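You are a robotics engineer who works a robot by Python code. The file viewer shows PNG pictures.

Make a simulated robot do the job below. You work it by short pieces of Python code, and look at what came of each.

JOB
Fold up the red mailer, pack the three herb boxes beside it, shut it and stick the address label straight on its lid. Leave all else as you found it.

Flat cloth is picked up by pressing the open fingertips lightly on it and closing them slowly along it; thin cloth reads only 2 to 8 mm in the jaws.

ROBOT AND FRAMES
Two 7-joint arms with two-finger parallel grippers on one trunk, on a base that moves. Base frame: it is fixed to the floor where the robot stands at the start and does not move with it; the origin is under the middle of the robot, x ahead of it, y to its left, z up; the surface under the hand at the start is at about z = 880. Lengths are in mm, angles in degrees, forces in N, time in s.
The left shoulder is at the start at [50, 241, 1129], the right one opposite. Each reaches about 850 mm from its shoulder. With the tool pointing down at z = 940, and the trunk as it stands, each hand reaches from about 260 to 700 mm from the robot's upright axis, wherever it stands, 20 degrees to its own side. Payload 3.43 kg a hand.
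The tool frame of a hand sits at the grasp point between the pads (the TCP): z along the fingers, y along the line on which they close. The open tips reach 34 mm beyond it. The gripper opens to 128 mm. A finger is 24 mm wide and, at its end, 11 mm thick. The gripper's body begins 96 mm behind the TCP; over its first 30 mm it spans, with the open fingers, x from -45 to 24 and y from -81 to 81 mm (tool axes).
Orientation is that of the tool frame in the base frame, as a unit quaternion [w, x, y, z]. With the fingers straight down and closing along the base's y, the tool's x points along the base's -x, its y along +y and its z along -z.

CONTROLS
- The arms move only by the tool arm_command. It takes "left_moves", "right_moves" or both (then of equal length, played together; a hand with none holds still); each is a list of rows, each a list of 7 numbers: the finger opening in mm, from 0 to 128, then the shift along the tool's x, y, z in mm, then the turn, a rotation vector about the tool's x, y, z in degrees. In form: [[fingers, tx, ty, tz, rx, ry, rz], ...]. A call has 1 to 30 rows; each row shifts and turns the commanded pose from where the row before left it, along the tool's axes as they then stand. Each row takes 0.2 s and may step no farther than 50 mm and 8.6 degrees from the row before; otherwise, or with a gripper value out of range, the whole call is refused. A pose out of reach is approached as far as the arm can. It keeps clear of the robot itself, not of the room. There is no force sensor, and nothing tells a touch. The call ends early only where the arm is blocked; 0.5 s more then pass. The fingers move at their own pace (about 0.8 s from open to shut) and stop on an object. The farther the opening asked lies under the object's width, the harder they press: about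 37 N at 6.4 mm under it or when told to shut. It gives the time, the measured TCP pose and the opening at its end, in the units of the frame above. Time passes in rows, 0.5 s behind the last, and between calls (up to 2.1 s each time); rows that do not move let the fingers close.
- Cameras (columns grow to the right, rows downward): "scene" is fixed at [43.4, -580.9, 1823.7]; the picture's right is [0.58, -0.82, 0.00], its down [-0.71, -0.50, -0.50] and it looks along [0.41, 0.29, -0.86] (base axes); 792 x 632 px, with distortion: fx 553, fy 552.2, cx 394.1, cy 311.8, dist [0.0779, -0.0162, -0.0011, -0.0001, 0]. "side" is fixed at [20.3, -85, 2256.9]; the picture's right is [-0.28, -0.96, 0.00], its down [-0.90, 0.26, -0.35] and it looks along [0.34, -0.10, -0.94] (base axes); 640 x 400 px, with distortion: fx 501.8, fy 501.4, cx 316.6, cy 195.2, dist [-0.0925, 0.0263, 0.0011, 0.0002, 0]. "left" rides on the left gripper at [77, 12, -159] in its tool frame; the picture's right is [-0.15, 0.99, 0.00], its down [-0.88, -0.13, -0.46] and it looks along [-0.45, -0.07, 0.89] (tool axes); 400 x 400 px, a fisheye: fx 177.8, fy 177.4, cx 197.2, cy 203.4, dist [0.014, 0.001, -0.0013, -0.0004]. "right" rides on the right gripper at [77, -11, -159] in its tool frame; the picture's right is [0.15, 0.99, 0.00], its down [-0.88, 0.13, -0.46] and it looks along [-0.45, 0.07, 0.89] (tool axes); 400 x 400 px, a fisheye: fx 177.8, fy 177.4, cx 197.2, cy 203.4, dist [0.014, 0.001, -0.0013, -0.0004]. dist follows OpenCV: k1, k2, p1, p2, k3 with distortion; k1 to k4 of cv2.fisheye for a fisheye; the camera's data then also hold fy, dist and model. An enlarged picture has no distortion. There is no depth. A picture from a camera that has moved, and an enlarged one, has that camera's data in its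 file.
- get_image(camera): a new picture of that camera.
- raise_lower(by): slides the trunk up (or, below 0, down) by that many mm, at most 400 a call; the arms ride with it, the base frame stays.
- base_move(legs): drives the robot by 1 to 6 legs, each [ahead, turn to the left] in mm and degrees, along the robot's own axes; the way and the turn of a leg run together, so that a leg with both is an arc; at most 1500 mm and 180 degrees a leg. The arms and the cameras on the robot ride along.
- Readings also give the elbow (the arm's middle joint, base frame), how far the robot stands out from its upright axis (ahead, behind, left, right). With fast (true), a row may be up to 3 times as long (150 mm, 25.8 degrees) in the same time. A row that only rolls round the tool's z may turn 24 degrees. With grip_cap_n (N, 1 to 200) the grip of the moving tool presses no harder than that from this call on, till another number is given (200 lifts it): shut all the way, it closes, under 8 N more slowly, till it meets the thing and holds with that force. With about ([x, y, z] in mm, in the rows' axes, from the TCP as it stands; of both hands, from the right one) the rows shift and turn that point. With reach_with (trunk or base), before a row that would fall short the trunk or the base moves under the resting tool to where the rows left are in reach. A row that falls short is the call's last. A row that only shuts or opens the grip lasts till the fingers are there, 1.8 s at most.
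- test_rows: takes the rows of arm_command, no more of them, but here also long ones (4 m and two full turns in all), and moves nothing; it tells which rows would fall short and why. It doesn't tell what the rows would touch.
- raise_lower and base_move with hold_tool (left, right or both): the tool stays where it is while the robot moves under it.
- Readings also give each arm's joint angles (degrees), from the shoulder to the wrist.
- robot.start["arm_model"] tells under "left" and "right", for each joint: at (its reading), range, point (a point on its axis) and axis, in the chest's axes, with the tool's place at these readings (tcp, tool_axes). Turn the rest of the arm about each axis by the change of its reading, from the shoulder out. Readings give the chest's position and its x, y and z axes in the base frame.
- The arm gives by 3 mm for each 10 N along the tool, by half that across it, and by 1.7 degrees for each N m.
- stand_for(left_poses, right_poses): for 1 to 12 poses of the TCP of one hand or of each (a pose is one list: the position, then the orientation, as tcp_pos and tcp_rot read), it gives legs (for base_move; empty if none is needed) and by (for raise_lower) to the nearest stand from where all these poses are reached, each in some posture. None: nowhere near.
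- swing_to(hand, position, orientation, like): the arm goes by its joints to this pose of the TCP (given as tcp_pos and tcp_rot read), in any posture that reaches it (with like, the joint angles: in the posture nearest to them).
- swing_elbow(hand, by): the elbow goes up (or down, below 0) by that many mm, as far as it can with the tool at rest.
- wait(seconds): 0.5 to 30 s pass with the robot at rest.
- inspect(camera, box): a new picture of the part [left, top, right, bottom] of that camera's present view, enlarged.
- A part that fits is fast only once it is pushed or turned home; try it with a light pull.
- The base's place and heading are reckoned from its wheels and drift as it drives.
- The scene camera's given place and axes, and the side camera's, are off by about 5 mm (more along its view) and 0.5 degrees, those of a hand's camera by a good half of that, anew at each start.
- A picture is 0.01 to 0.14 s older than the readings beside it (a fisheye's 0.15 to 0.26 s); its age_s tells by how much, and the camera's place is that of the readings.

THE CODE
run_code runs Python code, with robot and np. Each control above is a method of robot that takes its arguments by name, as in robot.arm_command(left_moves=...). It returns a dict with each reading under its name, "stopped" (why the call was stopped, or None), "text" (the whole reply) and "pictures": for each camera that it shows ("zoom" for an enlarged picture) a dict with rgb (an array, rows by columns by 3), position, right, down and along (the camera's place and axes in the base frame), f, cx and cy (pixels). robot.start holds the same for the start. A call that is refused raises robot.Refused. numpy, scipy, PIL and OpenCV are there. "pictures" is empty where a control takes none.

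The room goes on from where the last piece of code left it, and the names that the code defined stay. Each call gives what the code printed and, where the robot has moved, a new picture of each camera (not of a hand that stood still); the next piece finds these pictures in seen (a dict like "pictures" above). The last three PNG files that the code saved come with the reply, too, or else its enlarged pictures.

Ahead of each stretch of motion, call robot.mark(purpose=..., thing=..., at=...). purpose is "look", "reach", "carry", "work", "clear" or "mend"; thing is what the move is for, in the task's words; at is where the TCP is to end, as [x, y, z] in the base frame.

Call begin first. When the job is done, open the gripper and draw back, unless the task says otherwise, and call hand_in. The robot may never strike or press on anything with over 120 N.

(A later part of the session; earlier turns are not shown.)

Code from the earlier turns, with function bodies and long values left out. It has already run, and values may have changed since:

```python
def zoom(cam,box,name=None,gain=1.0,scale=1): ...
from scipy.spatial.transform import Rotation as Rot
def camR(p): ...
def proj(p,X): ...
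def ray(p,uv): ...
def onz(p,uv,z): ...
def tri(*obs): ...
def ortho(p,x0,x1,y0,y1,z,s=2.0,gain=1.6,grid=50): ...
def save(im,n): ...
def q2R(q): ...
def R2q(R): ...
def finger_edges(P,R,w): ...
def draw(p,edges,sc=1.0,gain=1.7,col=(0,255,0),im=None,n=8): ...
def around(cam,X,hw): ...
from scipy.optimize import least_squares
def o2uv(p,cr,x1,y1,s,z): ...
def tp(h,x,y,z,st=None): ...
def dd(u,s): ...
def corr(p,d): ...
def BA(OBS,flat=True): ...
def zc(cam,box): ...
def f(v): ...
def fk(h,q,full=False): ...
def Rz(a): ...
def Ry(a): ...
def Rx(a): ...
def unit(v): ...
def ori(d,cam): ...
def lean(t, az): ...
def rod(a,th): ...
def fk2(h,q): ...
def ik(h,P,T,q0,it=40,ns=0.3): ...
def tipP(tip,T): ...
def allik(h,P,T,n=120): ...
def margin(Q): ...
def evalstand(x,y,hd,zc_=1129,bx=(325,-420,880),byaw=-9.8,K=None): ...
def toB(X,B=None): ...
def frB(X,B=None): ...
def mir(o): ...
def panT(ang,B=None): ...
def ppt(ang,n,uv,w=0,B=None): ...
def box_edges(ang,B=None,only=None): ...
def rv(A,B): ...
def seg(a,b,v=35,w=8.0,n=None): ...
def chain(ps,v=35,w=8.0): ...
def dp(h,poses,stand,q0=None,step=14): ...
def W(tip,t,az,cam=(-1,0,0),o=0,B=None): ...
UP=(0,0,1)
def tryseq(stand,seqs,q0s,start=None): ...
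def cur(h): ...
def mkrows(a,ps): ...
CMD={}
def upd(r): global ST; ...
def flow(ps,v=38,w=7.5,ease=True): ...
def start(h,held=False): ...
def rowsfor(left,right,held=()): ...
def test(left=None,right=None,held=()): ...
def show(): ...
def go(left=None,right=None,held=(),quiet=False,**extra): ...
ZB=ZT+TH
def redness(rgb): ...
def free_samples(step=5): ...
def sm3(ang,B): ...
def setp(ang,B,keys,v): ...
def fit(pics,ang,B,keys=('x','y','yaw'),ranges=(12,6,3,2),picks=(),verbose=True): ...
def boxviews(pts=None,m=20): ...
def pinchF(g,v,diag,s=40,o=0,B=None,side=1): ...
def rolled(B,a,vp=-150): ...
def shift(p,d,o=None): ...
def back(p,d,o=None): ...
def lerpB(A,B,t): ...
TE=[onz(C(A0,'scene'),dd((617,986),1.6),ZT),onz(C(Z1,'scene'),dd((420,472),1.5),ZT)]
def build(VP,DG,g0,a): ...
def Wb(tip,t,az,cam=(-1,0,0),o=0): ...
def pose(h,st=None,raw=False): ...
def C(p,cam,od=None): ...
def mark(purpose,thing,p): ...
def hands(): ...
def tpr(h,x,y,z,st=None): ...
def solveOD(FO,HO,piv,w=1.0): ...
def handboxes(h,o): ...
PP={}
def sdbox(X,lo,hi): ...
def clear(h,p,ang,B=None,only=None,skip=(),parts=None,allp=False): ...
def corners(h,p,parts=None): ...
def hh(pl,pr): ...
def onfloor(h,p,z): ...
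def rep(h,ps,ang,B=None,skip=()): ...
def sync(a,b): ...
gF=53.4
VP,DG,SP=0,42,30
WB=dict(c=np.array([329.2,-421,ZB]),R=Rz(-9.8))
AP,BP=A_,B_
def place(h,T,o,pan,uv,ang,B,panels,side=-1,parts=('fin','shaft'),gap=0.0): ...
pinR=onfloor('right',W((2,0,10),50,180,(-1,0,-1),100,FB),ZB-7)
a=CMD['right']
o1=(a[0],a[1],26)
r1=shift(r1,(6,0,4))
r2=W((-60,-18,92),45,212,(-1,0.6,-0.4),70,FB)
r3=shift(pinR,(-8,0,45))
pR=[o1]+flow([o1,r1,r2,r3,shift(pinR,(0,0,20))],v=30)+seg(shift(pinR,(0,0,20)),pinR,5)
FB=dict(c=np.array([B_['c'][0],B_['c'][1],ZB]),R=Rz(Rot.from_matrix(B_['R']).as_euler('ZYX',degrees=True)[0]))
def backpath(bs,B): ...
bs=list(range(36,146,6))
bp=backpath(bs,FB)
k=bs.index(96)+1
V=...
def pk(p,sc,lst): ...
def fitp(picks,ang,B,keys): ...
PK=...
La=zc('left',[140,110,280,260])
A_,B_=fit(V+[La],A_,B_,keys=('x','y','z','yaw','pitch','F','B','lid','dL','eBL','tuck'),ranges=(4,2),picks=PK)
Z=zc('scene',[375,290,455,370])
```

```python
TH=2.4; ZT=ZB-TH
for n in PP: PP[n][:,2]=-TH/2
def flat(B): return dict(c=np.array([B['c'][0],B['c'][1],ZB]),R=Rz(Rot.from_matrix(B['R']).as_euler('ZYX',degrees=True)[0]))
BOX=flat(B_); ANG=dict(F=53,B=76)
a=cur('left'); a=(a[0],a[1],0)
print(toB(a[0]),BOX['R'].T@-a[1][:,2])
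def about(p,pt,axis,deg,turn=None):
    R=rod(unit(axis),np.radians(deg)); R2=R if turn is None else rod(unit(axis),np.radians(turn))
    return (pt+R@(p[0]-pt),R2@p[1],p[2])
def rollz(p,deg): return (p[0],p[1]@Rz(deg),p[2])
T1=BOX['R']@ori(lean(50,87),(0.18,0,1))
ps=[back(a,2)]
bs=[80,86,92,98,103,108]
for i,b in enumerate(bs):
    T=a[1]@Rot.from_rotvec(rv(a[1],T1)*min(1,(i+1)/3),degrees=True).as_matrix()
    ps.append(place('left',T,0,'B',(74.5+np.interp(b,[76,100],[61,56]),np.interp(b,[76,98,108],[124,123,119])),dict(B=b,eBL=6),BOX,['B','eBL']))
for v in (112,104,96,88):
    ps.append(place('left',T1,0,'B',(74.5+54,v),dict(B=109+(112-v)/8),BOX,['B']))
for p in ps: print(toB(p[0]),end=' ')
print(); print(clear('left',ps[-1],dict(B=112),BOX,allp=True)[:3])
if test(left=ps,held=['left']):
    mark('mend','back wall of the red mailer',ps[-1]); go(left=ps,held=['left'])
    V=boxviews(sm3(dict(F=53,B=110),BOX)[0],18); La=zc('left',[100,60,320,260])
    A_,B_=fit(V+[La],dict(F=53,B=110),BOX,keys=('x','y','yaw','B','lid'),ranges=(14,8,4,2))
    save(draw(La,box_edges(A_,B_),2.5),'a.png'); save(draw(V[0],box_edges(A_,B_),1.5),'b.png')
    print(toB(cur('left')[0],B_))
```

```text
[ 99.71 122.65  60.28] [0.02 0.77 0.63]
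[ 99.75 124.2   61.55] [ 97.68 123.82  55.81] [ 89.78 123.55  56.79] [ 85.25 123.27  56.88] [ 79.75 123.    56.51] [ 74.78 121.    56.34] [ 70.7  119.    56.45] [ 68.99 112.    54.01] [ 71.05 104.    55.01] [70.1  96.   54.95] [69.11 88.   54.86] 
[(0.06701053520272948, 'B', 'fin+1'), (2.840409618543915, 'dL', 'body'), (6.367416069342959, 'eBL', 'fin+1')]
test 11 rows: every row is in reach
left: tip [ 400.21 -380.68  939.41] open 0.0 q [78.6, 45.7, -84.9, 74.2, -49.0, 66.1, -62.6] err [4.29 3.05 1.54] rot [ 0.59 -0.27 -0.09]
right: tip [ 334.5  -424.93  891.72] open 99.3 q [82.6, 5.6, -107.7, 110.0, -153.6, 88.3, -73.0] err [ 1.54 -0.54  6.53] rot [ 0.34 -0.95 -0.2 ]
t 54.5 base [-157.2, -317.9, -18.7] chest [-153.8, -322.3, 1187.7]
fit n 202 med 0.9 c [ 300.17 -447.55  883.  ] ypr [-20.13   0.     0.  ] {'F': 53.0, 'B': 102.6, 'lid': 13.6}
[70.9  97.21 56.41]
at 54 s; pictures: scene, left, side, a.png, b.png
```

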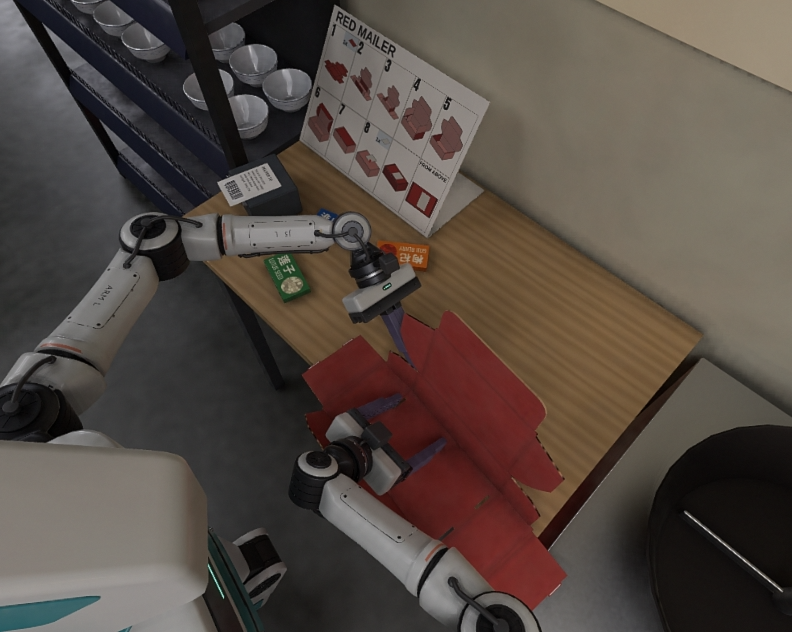

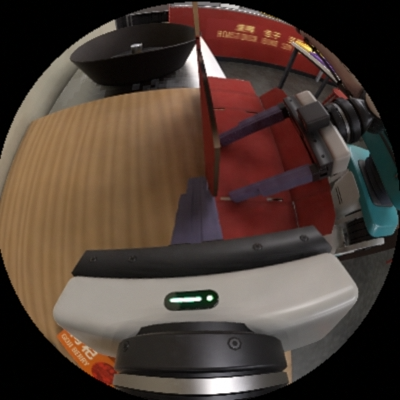

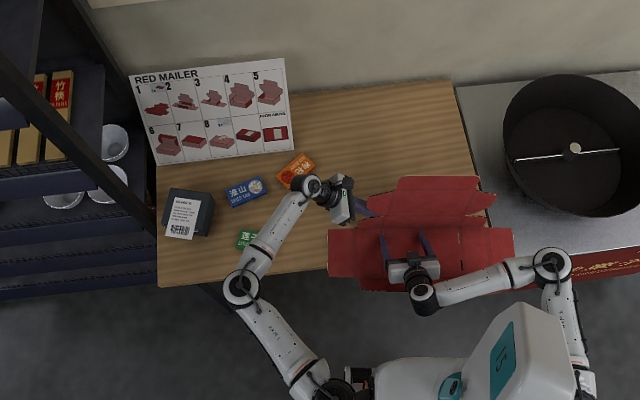

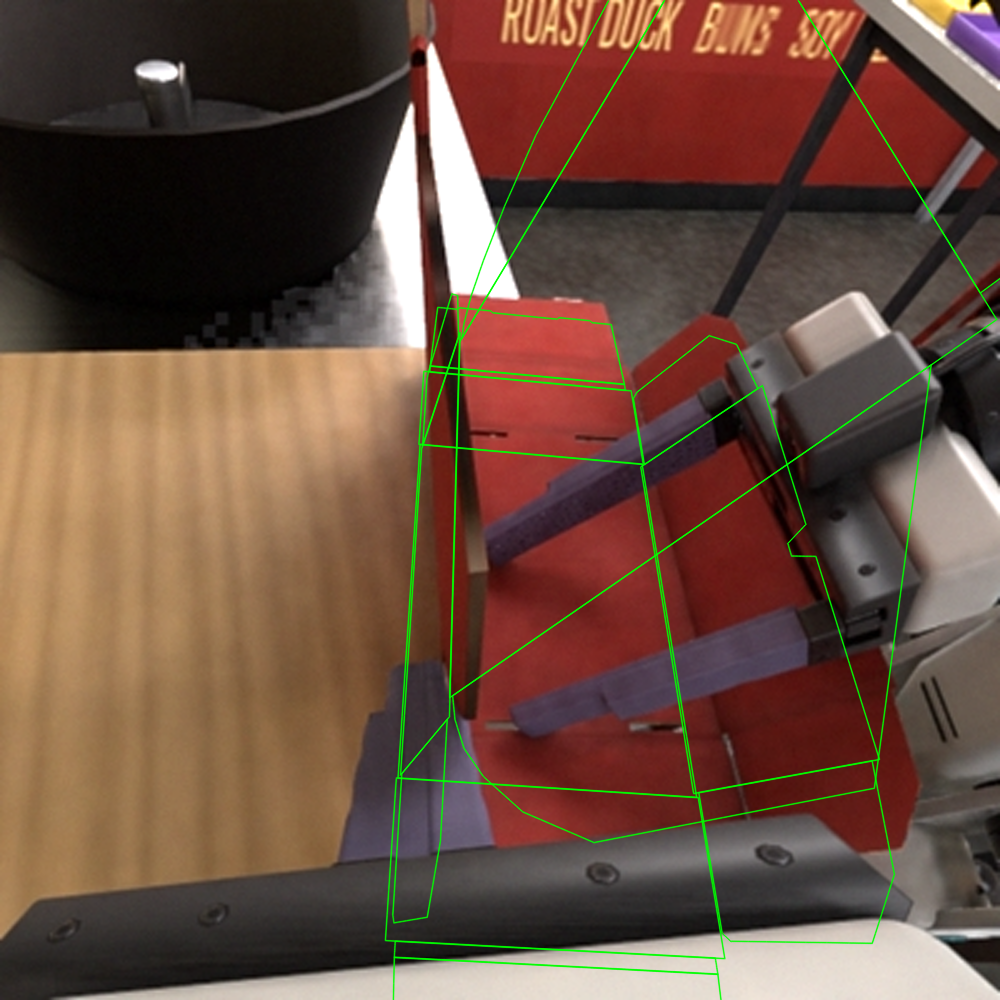

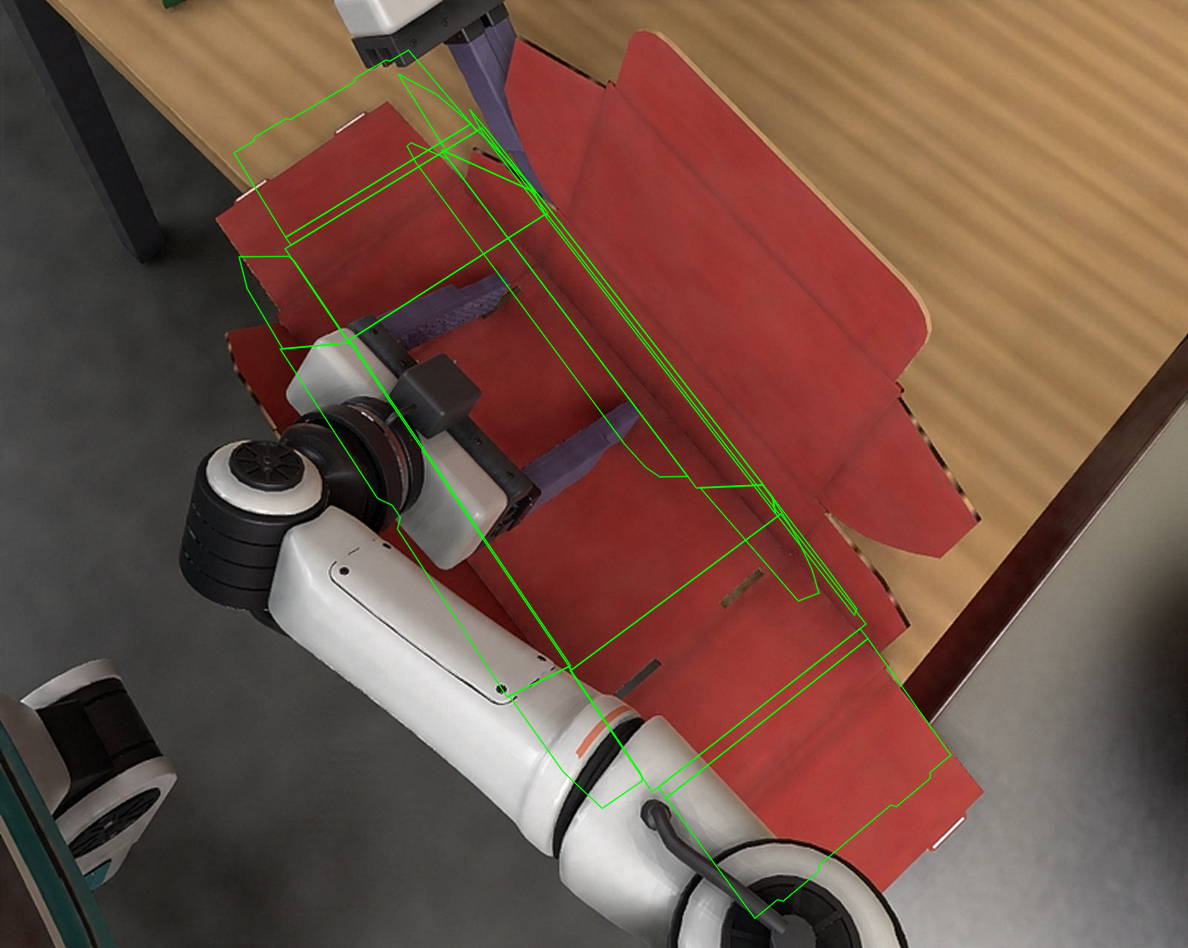

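```python
PK=pk(V[0],1.5,[('base',(39,-109.5),(742,588)),('base',(-39,-109.5),(638,680)),('lid',(292.3,105.5),(611,83)),('lid',(292.3,-105.5),(903,387)),('dL',(262.5,169),(519,37)),('dR',(262.5,-169),(980,519)),('eBR',(129,-182.3),(908,626)),('iL',(68,266.4),(388,101)),('iL',(-68,266.4),(216,218)),('iR',(68,-266.4),(983,791)),('eBL',(129,182.3),(473,150))])
A_,B_=fitp(PK,dict(F=53,B=78),dict(c=np.array([270,-465,ZB]),R=Rz(-21)),('x','y','yaw','B','lid','dL','eBL'))
A_,B_=fit(V+[La],A_,B_,keys=('x','y','z','yaw','pitch','roll','F','B','lid','dL','eBL','eBR','oL','oR'),ranges=(4,2),picks=PK)
print('L tip',toB(cur('left')[0],B_),clear('left',cur('left'),A_,B_,allp=True)[:4]); print('R tip',toB(cur('right')[0],B_),'table edge',toB(TE[0],B_),toB(TE[1],B_))
Z=zc('scene',[372,322,442,392]); save(draw(Z,box_edges(A_,B_,['B','eBL','dL'])+hands(),1.4,gain=2.2),'a.png')
Z=zc('side',[345,195,405,240]); save(draw(Z,[],2,gain=2.2),'b.png')
Z=zc('left',[170,150,250,240]); save(draw(Z,box_edges(A_,B_,['B','eBL','dL']),2.6,gain=2.2),'c.png')
```

```text
picks res [ 0.1  0.1  0.  -0.5 -0.8 -2.1  0.6  1.2 -0.7 -1.4  1.1  0.4  0.6  0.6 -0.6 -0.3 -0.2 -0.4  0.4  0.8 -0.5 -0.7]
c [ 275.88 -469.23  883.  ] ypr [-16.4   0.    0. ] {'F': 53.0, 'B': 81.5, 'lid': -0.3, 'dL': 4.5, 'eBL': 6.3}
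fit n 795 med 0.51 c [ 276.64 -469.44  883.4 ] ypr [-16.14   0.12   0.28] {'F': 48.5, 'B': 81.8, 'lid': 0.5, 'dL': 4.7, 'eBL': 5.9, 'eBR': 0.7, 'oL': -0.8, 'oR': -0.5}
L tip [ 93.9  119.88  55.62] [(-1.243222007369149, 'dL', 'shaft+1'), (-0.4716435512299213, 'eBL', 'fin+1'), (-0.4694509741293238, 'B', 'fin+1'), (5.965186780058152, 'lid', 'fin+1')]
R tip [43.19 58.89  8.12] table edge [  15.49 -204.69   -1.17] [-90.1  741.9   -6.01]
at 54 s; pictures: a.png, b.png, c.png
```

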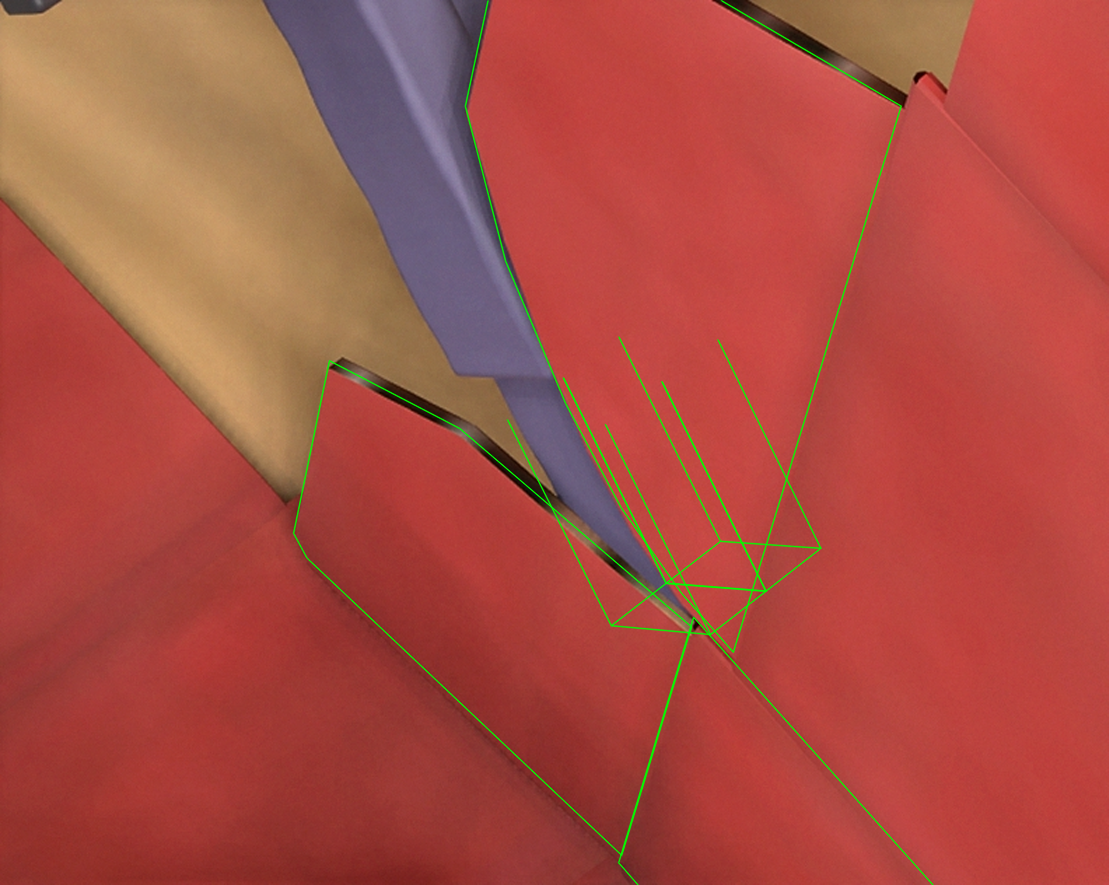

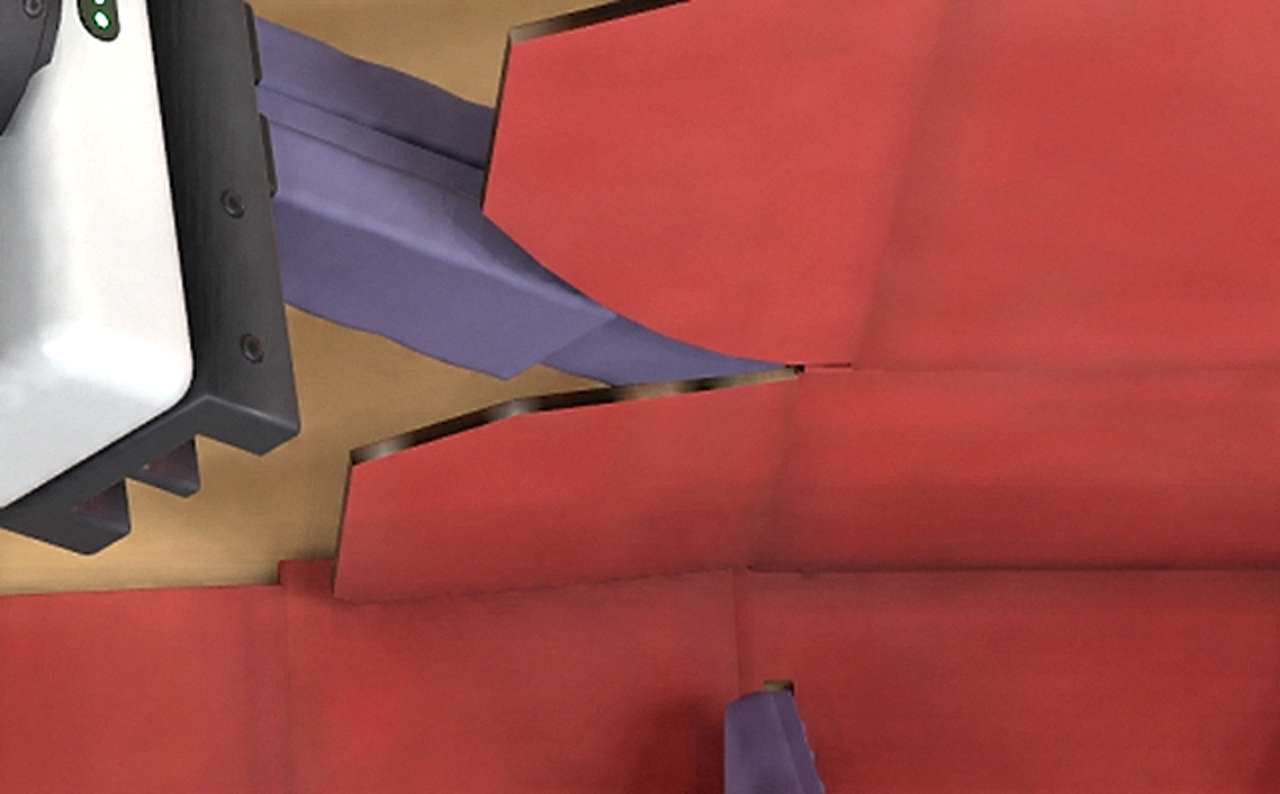

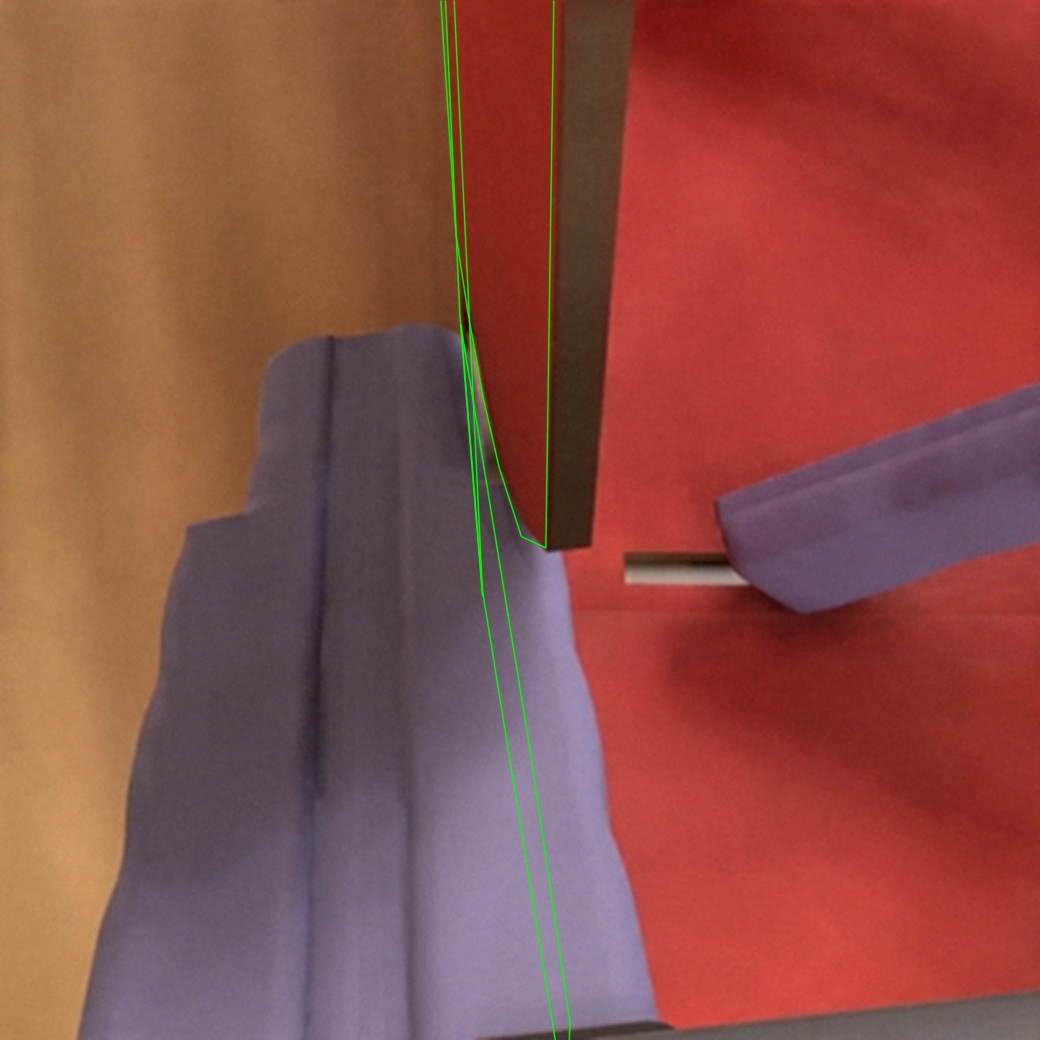

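```python
BOX=flat(B_); a=cur('left'); a=(a[0],a[1],0)
ps=[back(a,3)]
for b in (76,68,60,52,44,36,28):
    p=place('left',a[1],0,'B',(74.5+np.interp(b,[28,60,82],[84,66,58]),np.interp(b,[28,60,82],[138,128,124])),dict(B=b,eBL=3,dL=3),BOX,['B','eBL','dL','lid'])
    if corners('left',p,'fin')[:,2].min()<ZT+5: p=onfloor('left',p,ZT+5)
    ps.append(p)
for p in ps: print(toB(p[0]),end=' ')
if test(left=ps,held=['left']):
    mark('mend','back wall of the red mailer',ps[-1]); go(left=ps,held=['left'])
    V=boxviews(sm3(dict(F=53,B=40),BOX)[0],18); La=zc('left',[70,30,330,260])
    best=None
    A_,B_=fit(V+[La],dict(F=50,B=40),BOX,keys=('B',),ranges=(30,20,10))
    A_,B_=fit(V+[La],A_,B_,keys=('x','y','yaw','F','B','lid','dL','eBL'),ranges=(8,4,2))
    save(draw(La,box_edges(A_,B_),2.5),'a.png'); save(draw(V[0],box_edges(A_,B_),1.5),'b.png')
    print(toB(cur('left')[0],B_),clear('left',cur('left'),A_,B_))
```

```text
[ 94.19 121.89  58.35] [101.5  125.09  54.09] [110.54 126.55  52.28] [119.1  128.    49.26] [128.2  130.5   46.31] [139.34 133.    39.62] [148.76 135.5   31.84] [156.91 138.    22.72] test 8 rows: every row is in reach
left: tip [ 468.23 -378.45  906.04] open 0.0 q [76.6, 31.6, -83.0, 42.9, -47.4, 77.1, -77.1] err [2.5  2.05 0.32] rot [0.04 0.09 0.12]
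right: tip [ 334.5  -424.93  891.72] open 99.4 q [82.6, 5.6, -107.7, 109.8, -153.5, 88.2, -73.1] err [ 1.54 -0.54  6.53] rot [ 0.34 -0.95 -0.2 ]
t 57.0 base [-157.2, -317.9, -18.7] chest [-154.3, -322.6, 1187.8]
fit n 854 med 1.02 c [ 276.64 -469.44  883.  ] ypr [-16.14   0.     0.  ] {'F': 50.0, 'B': 33.2}
fit n 665 med 0.52 c [ 276.45 -469.13  883.  ] ypr [-16.35   0.     0.  ] {'F': 48.7, 'B': 32.2, 'lid': 1.0, 'dL': 2.0, 'eBL': 0.3}
[158.5  141.    23.04] (5.184603626203631, 'dL', 'fin+1')
at 57 s; pictures: scene, left, side, a.png, b.png
```

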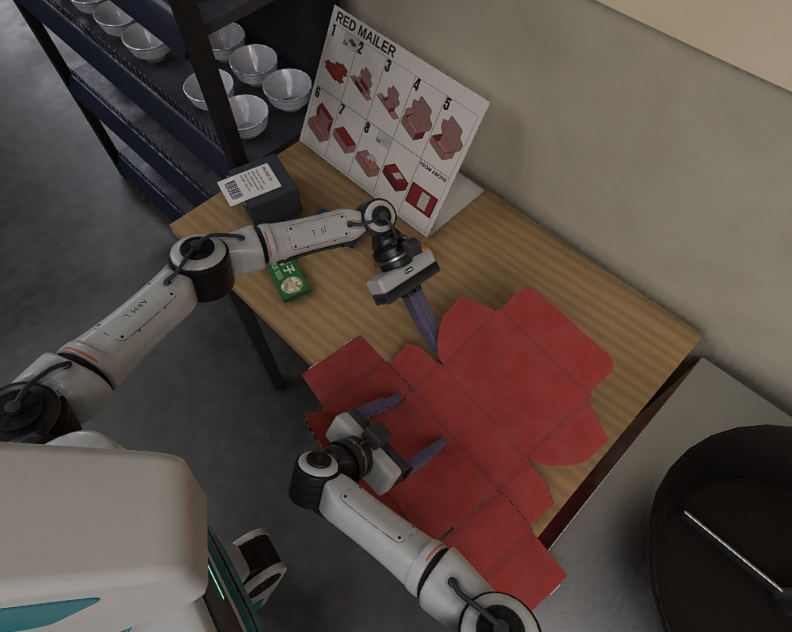

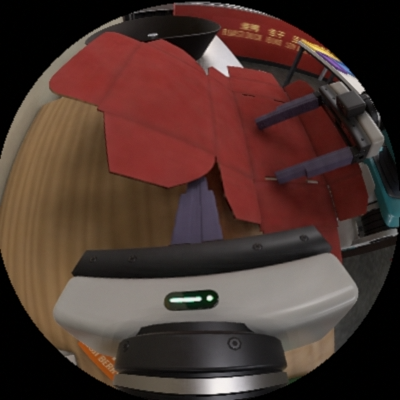

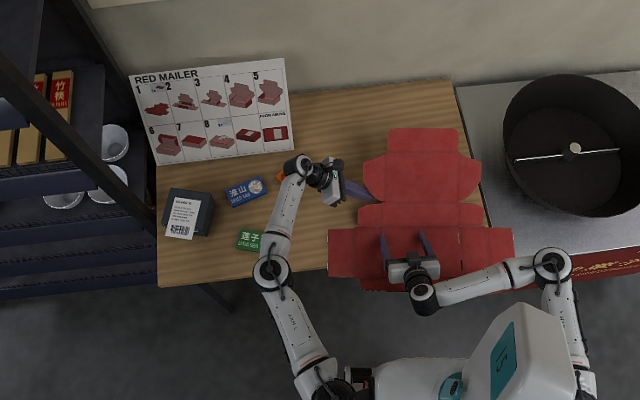

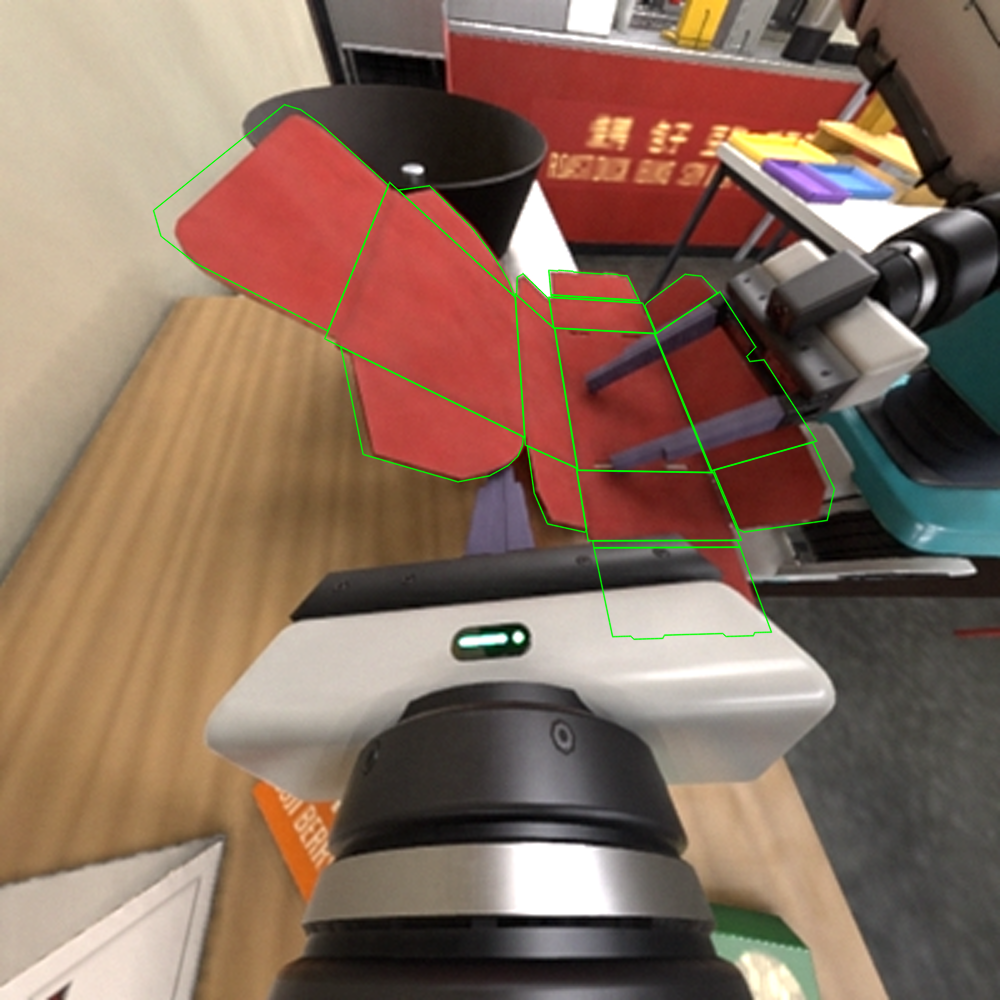

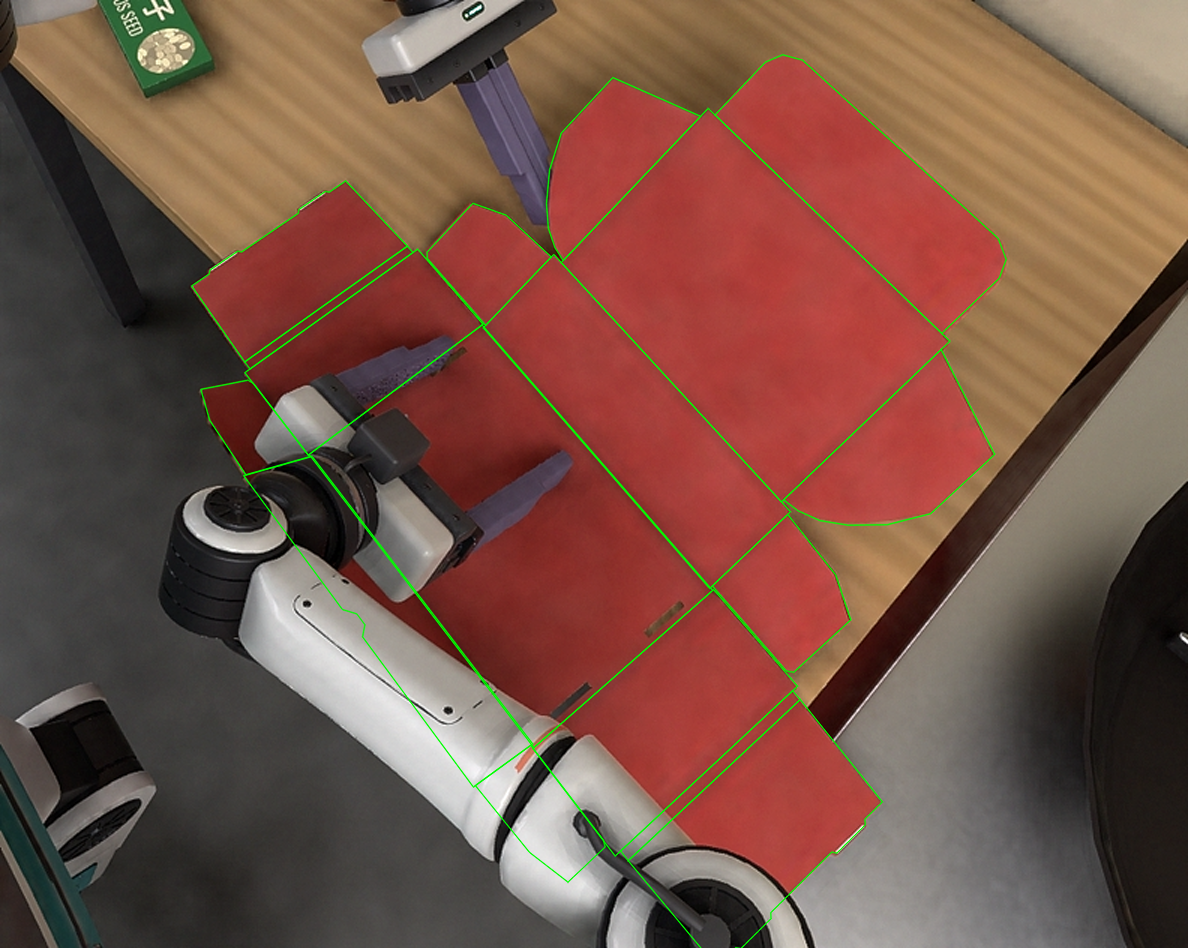

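```python
BOX=flat(B_); ANG=dict(F=53,B=32.5)
NB=dict(c=np.array([324.5,-442,ZB]),R=Rz(-9.8)); print('edge',toB(TE[0],NB),toB(TE[1],NB))
a=CMD['right']; print(clear('right',cur('right'),ANG,BOX,skip=['base'],allp=True)[:3])
def lowedge(tipuv,tilt,o,B,z):
    p=onfloor('right',W((tipuv[0],tipuv[1],10),tilt,180,(-1,0,-1),o,B),z); c=corners('right',p,'fin'); lo=toB(c[np.argsort(c[:,2])[:4]].mean(0),B)
    return shift(p,B['R']@np.array([tipuv[0]-lo[0],0,0]))
up=shift(a,(0,0,12))
pc=lowedge((74.5+4/np.tan(np.radians(32.5))-3,30),38,100,BOX,ZB+4)
push=[lowedge((74.5+4/np.tan(np.radians(32.5)),30),38,100,lerpB(BOX,NB,t),ZB+4) for t in (0.08,0.25,0.45,0.65,0.85,1.0)]
pR=[up]+seg(up,pc,14,5)+push
rep('right',pR[:-6],ANG,BOX,skip=['base'])
SPV=-203
spin=onfloor('right',W((16,SPV,10),28,-90,UP,76,NB),ZB-8)
pR2=flow([push[-1],W((55,10,45),36,190,(-1,0.1,-1),95,NB),W((20,-130,75),25,245,(-0.6,1,0),80,NB),shift(spin,(0,0,26)),],v=34)+seg(shift(spin,(0,0,26)),spin,7)
rep('right',pR2,ANG,NB)
Lf=W((203,156,40),48,97,UP,0,NB)
pL=flow([start('left'),Wb((190,190,35),48,92,UP),Lf],v=16)
print(len(pL),len(pR)); 
print([('%.0f'%clear('left',(pL+[Lf]*20)[i],ANG,lerpB(BOX,NB,t))[0]) for i,t in enumerate([0]*(len(pR)-6)+[0.08,0.25,0.45,0.65,0.85,1.0])])
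test(left=pL,right=pR+pR2,held=['right'])
print(toB(corners('right',spin,'fin')[np.argsort(corners('right',spin,'fin')[:,2])[:4]],NB))
print([('%.0f:%s/%s'%clear('right',spin,dict(F=53,B=b),NB,skip=['iR','sR','oR'])) for b in (60,90,110,130,150,168)])
```

```text
edge [ -49.7  -240.33   -1.8 ] [-50.14 712.14  -1.8 ]
[(-0.9356834458968036, 'oL', 'fin+1'), (25.123989989012053, 'F', 'cam'), (25.45768460086256, 'B', 'fin-1')]
right 5:oL/fin+1 6:oL/fin+1 11:oL/fin+1 7:B/fin-1 2:B/fin+1
right 17:base/fin-1 29:base/fin-1 33:base/fin-1 37:base/fin-1 40:base/fin-1 43:base/fin-1 47:base/fin-1 50:base/fin-1 53:oR/fin-1 54:oR/fin-1 54:oR/fin-1 53:oR/fin-1 48:oR/fin-1 41:iR/fin-1 32:iR/fin-1 25:iR/fin-1 18:iR/fin+1 12:iR/fin-1 5:iR/fin+1 -1:iR/fin+1 -5:iR/fin-1
7 11
['8', '13', '19', '27', '34', '38', '36', '27', '17', '8', '1']
test 32 rows: every row is in reach
[[  54.  -213.6   -8. ]
 [  65.  -213.6   -8. ]
 [ -22.  -213.6   -8. ]
 [ -33.  -213.6   -8. ]]
['15:eBR/fin+1', '13:eBR/fin+1', '11:eBR/fin+1', '10:eBR/fin+1', '9:eBR/fin+1', '9:eBR/fin+1']
at 57 s; pictures: scene, side
```

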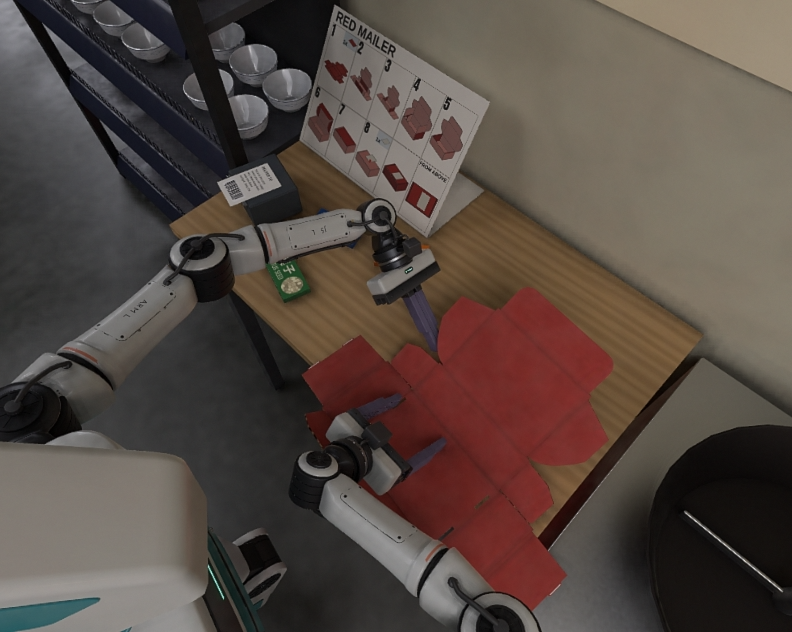

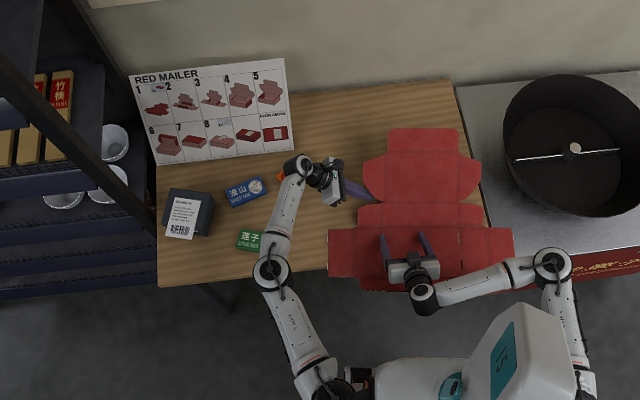

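```python
Lf=W((205,160,30),48,97,UP,0,NB)
pL=flow([start('left'),Wb((190,192,30),48,92,UP),Lf],v=16)
mark('mend','red mailer',push[-1]); go(left=pL,right=pR,held=['right'])
V=boxviews(sm3(ANG,NB)[0],18); La=zc('left',[70,30,330,260])
A_,B_=fit(V,ANG,NB,keys=('x','y','yaw'),ranges=(25,14,8))
A_,B_=fit(V,A_,B_,keys=('x','y','yaw','F','B','lid'),ranges=(6,4,2))
save(draw(La,box_edges(A_,B_),2.5),'a.png'); save(draw(V[0],box_edges(A_,B_),1.5),'b.png')
print(toB(cur('left')[0],B_),clear('left',cur('left'),A_,B_),'edge',toB(TE[0],B_),toB(TE[1],B_))
```

```text
left: tip [ 551.65 -322.47  913.87] open 0.0 q [77.9, 32.1, -80.8, 31.2, -49.6, 74.1, -85.2] err [-2.09 -3.24  0.87] rot [-0.14 -0.27 -0.19]
right: tip [ 418.68 -427.13  890.98] open 99.4 q [84.4, 2.7, -98.8, 85.0, -133.0, 72.8, -97.1] err [ 0.15  0.67 -3.4 ] rot [ 0.03  0.18 -0.13]
t 60.3 base [-157.2, -317.9, -18.7] chest [-154.2, -321.9, 1190.1]
fit n 399 med 1.46 c [ 314.83 -451.03  883.  ] ypr [-12.36   0.     0.  ] {'F': 53.0, 'B': 32.5}
fit n 345 med 0.5 c [ 315.62 -450.43  883.  ] ypr [-12.43   0.     0.  ] {'F': 65.5, 'B': 8.0, 'lid': 31.6}
[202.96 175.75  30.87] (3.095604893581098, 'dL', 'fin+1') edge [ -31.77 -232.21   -1.8 ] [-75.88 719.24  -1.8 ]
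at 60 s; pictures: scene, right, left, side, a.png, b.png
```

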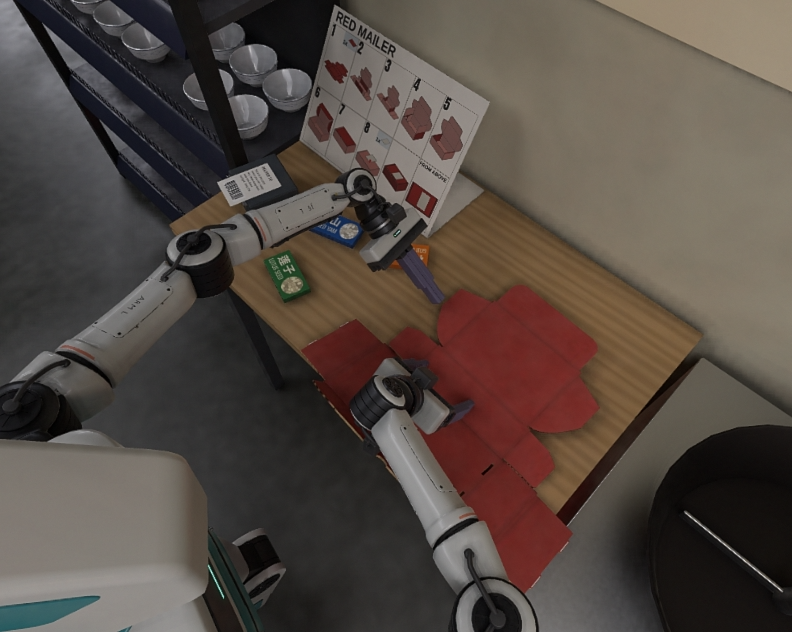

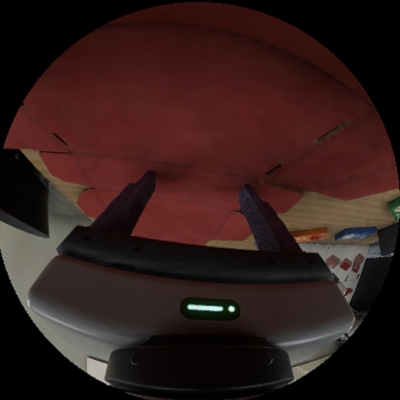

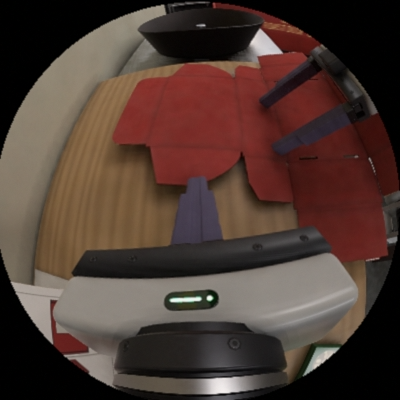

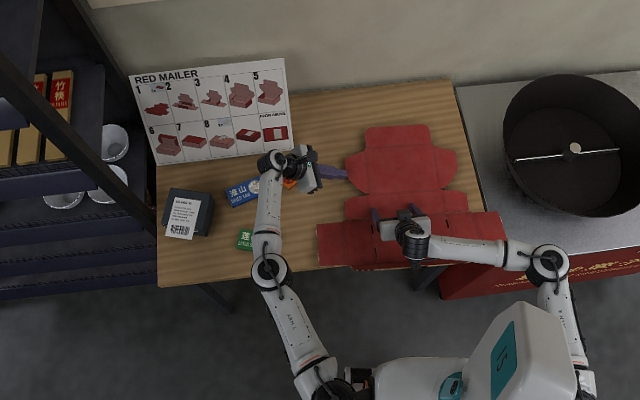

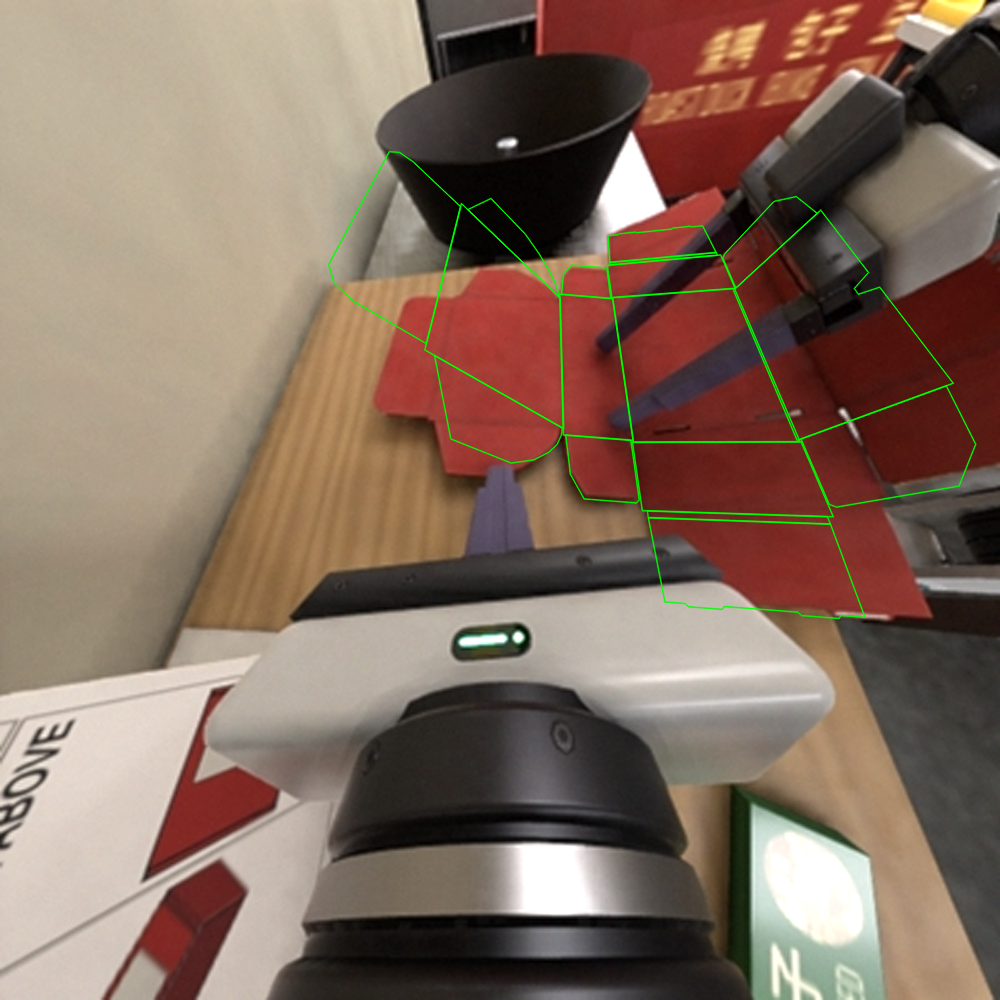

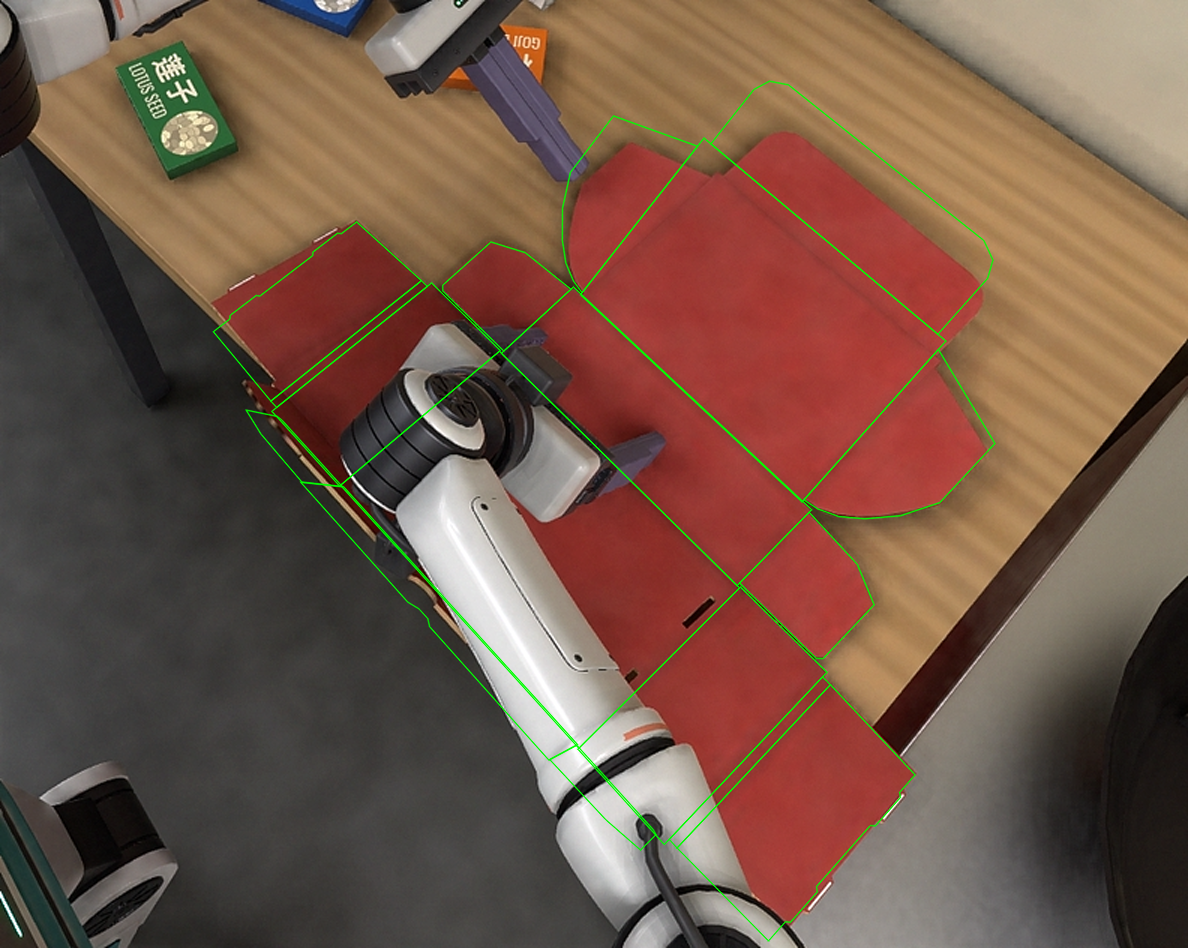

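```python
def rocked(B,a):
    R=B['R']@Ry(a); p=frB((74.5,0,-TH),B); return dict(R=R,c=p-R@np.array([74.5,0,-TH]))
Bq=rocked(dict(c=np.array([316,-450,ZB]),R=Rz(-12.4)),22)
A_,B_=fit(V+[La],dict(F=53,B=30),Bq,keys=('x','y','z','yaw','pitch','B'),ranges=(14,8,5))
A_,B_=fit(V+[La],A_,B_,keys=('x','y','z','yaw','pitch','roll','F','B','lid'),ranges=(4,2))
save(draw(La,box_edges(A_,B_),2.5),'a.png'); save(draw(V[0],box_edges(A_,B_),1.5),'b.png')
cr=frB((74.5,0,-TH),B_); yaw=Rot.from_matrix(B_['R']).as_euler('ZYX',degrees=True)[0]
BOX=dict(R=Rz(yaw),c=np.r_[(cr-Rz(yaw)@np.array([74.5,0,0]))[:2],ZB]); print(BOX['c'],yaw,cr,'edge',toB(TE[0]),toB(TE[1]))
print('L',toB(cur('left')[0]),[('%.0f:%s'%clear('left',cur('left'),dict(F=53,B=32),rocked(BOX,a))[:2]) for a in (25,20,15,10,5,0)])
print('R',toB(cur('right')[0]),clear('right',cur('right'),A_,B_,allp=True)[:4])
```

```text
fit n 826 med 0.71 c [ 318.45 -450.85  901.18] ypr [-12.44  14.12  -0.01] {'F': 53.0, 'B': 20.1}
fit n 686 med 0.37 c [ 318.94 -451.05  900.66] ypr [-12.4   15.16   0.03] {'F': 50.8, 'B': 23.1, 'lid': -1.7}
[ 315.79 -450.36  883.  ] -12.398053592749239 [ 388.56 -466.35  878.86] edge [ -32.04 -232.31   -1.8 ] [-75.66 719.17  -1.8 ]
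L [202.9  175.54  30.87] ['15:dL', '7:dL', '-2:dL', '4:dL', '12:dL', '19:dL']
R [95.5  44.77  7.98] [(-10.437292712200499, 'F', 'cam'), (1.1663539048840719, 'B', 'fin-1'), (7.5284844295759035, 'base', 'fin+1'), (7.553687873650314, 'eBL', 'fin+1')]
at 60 s; pictures: a.png, b.png
```

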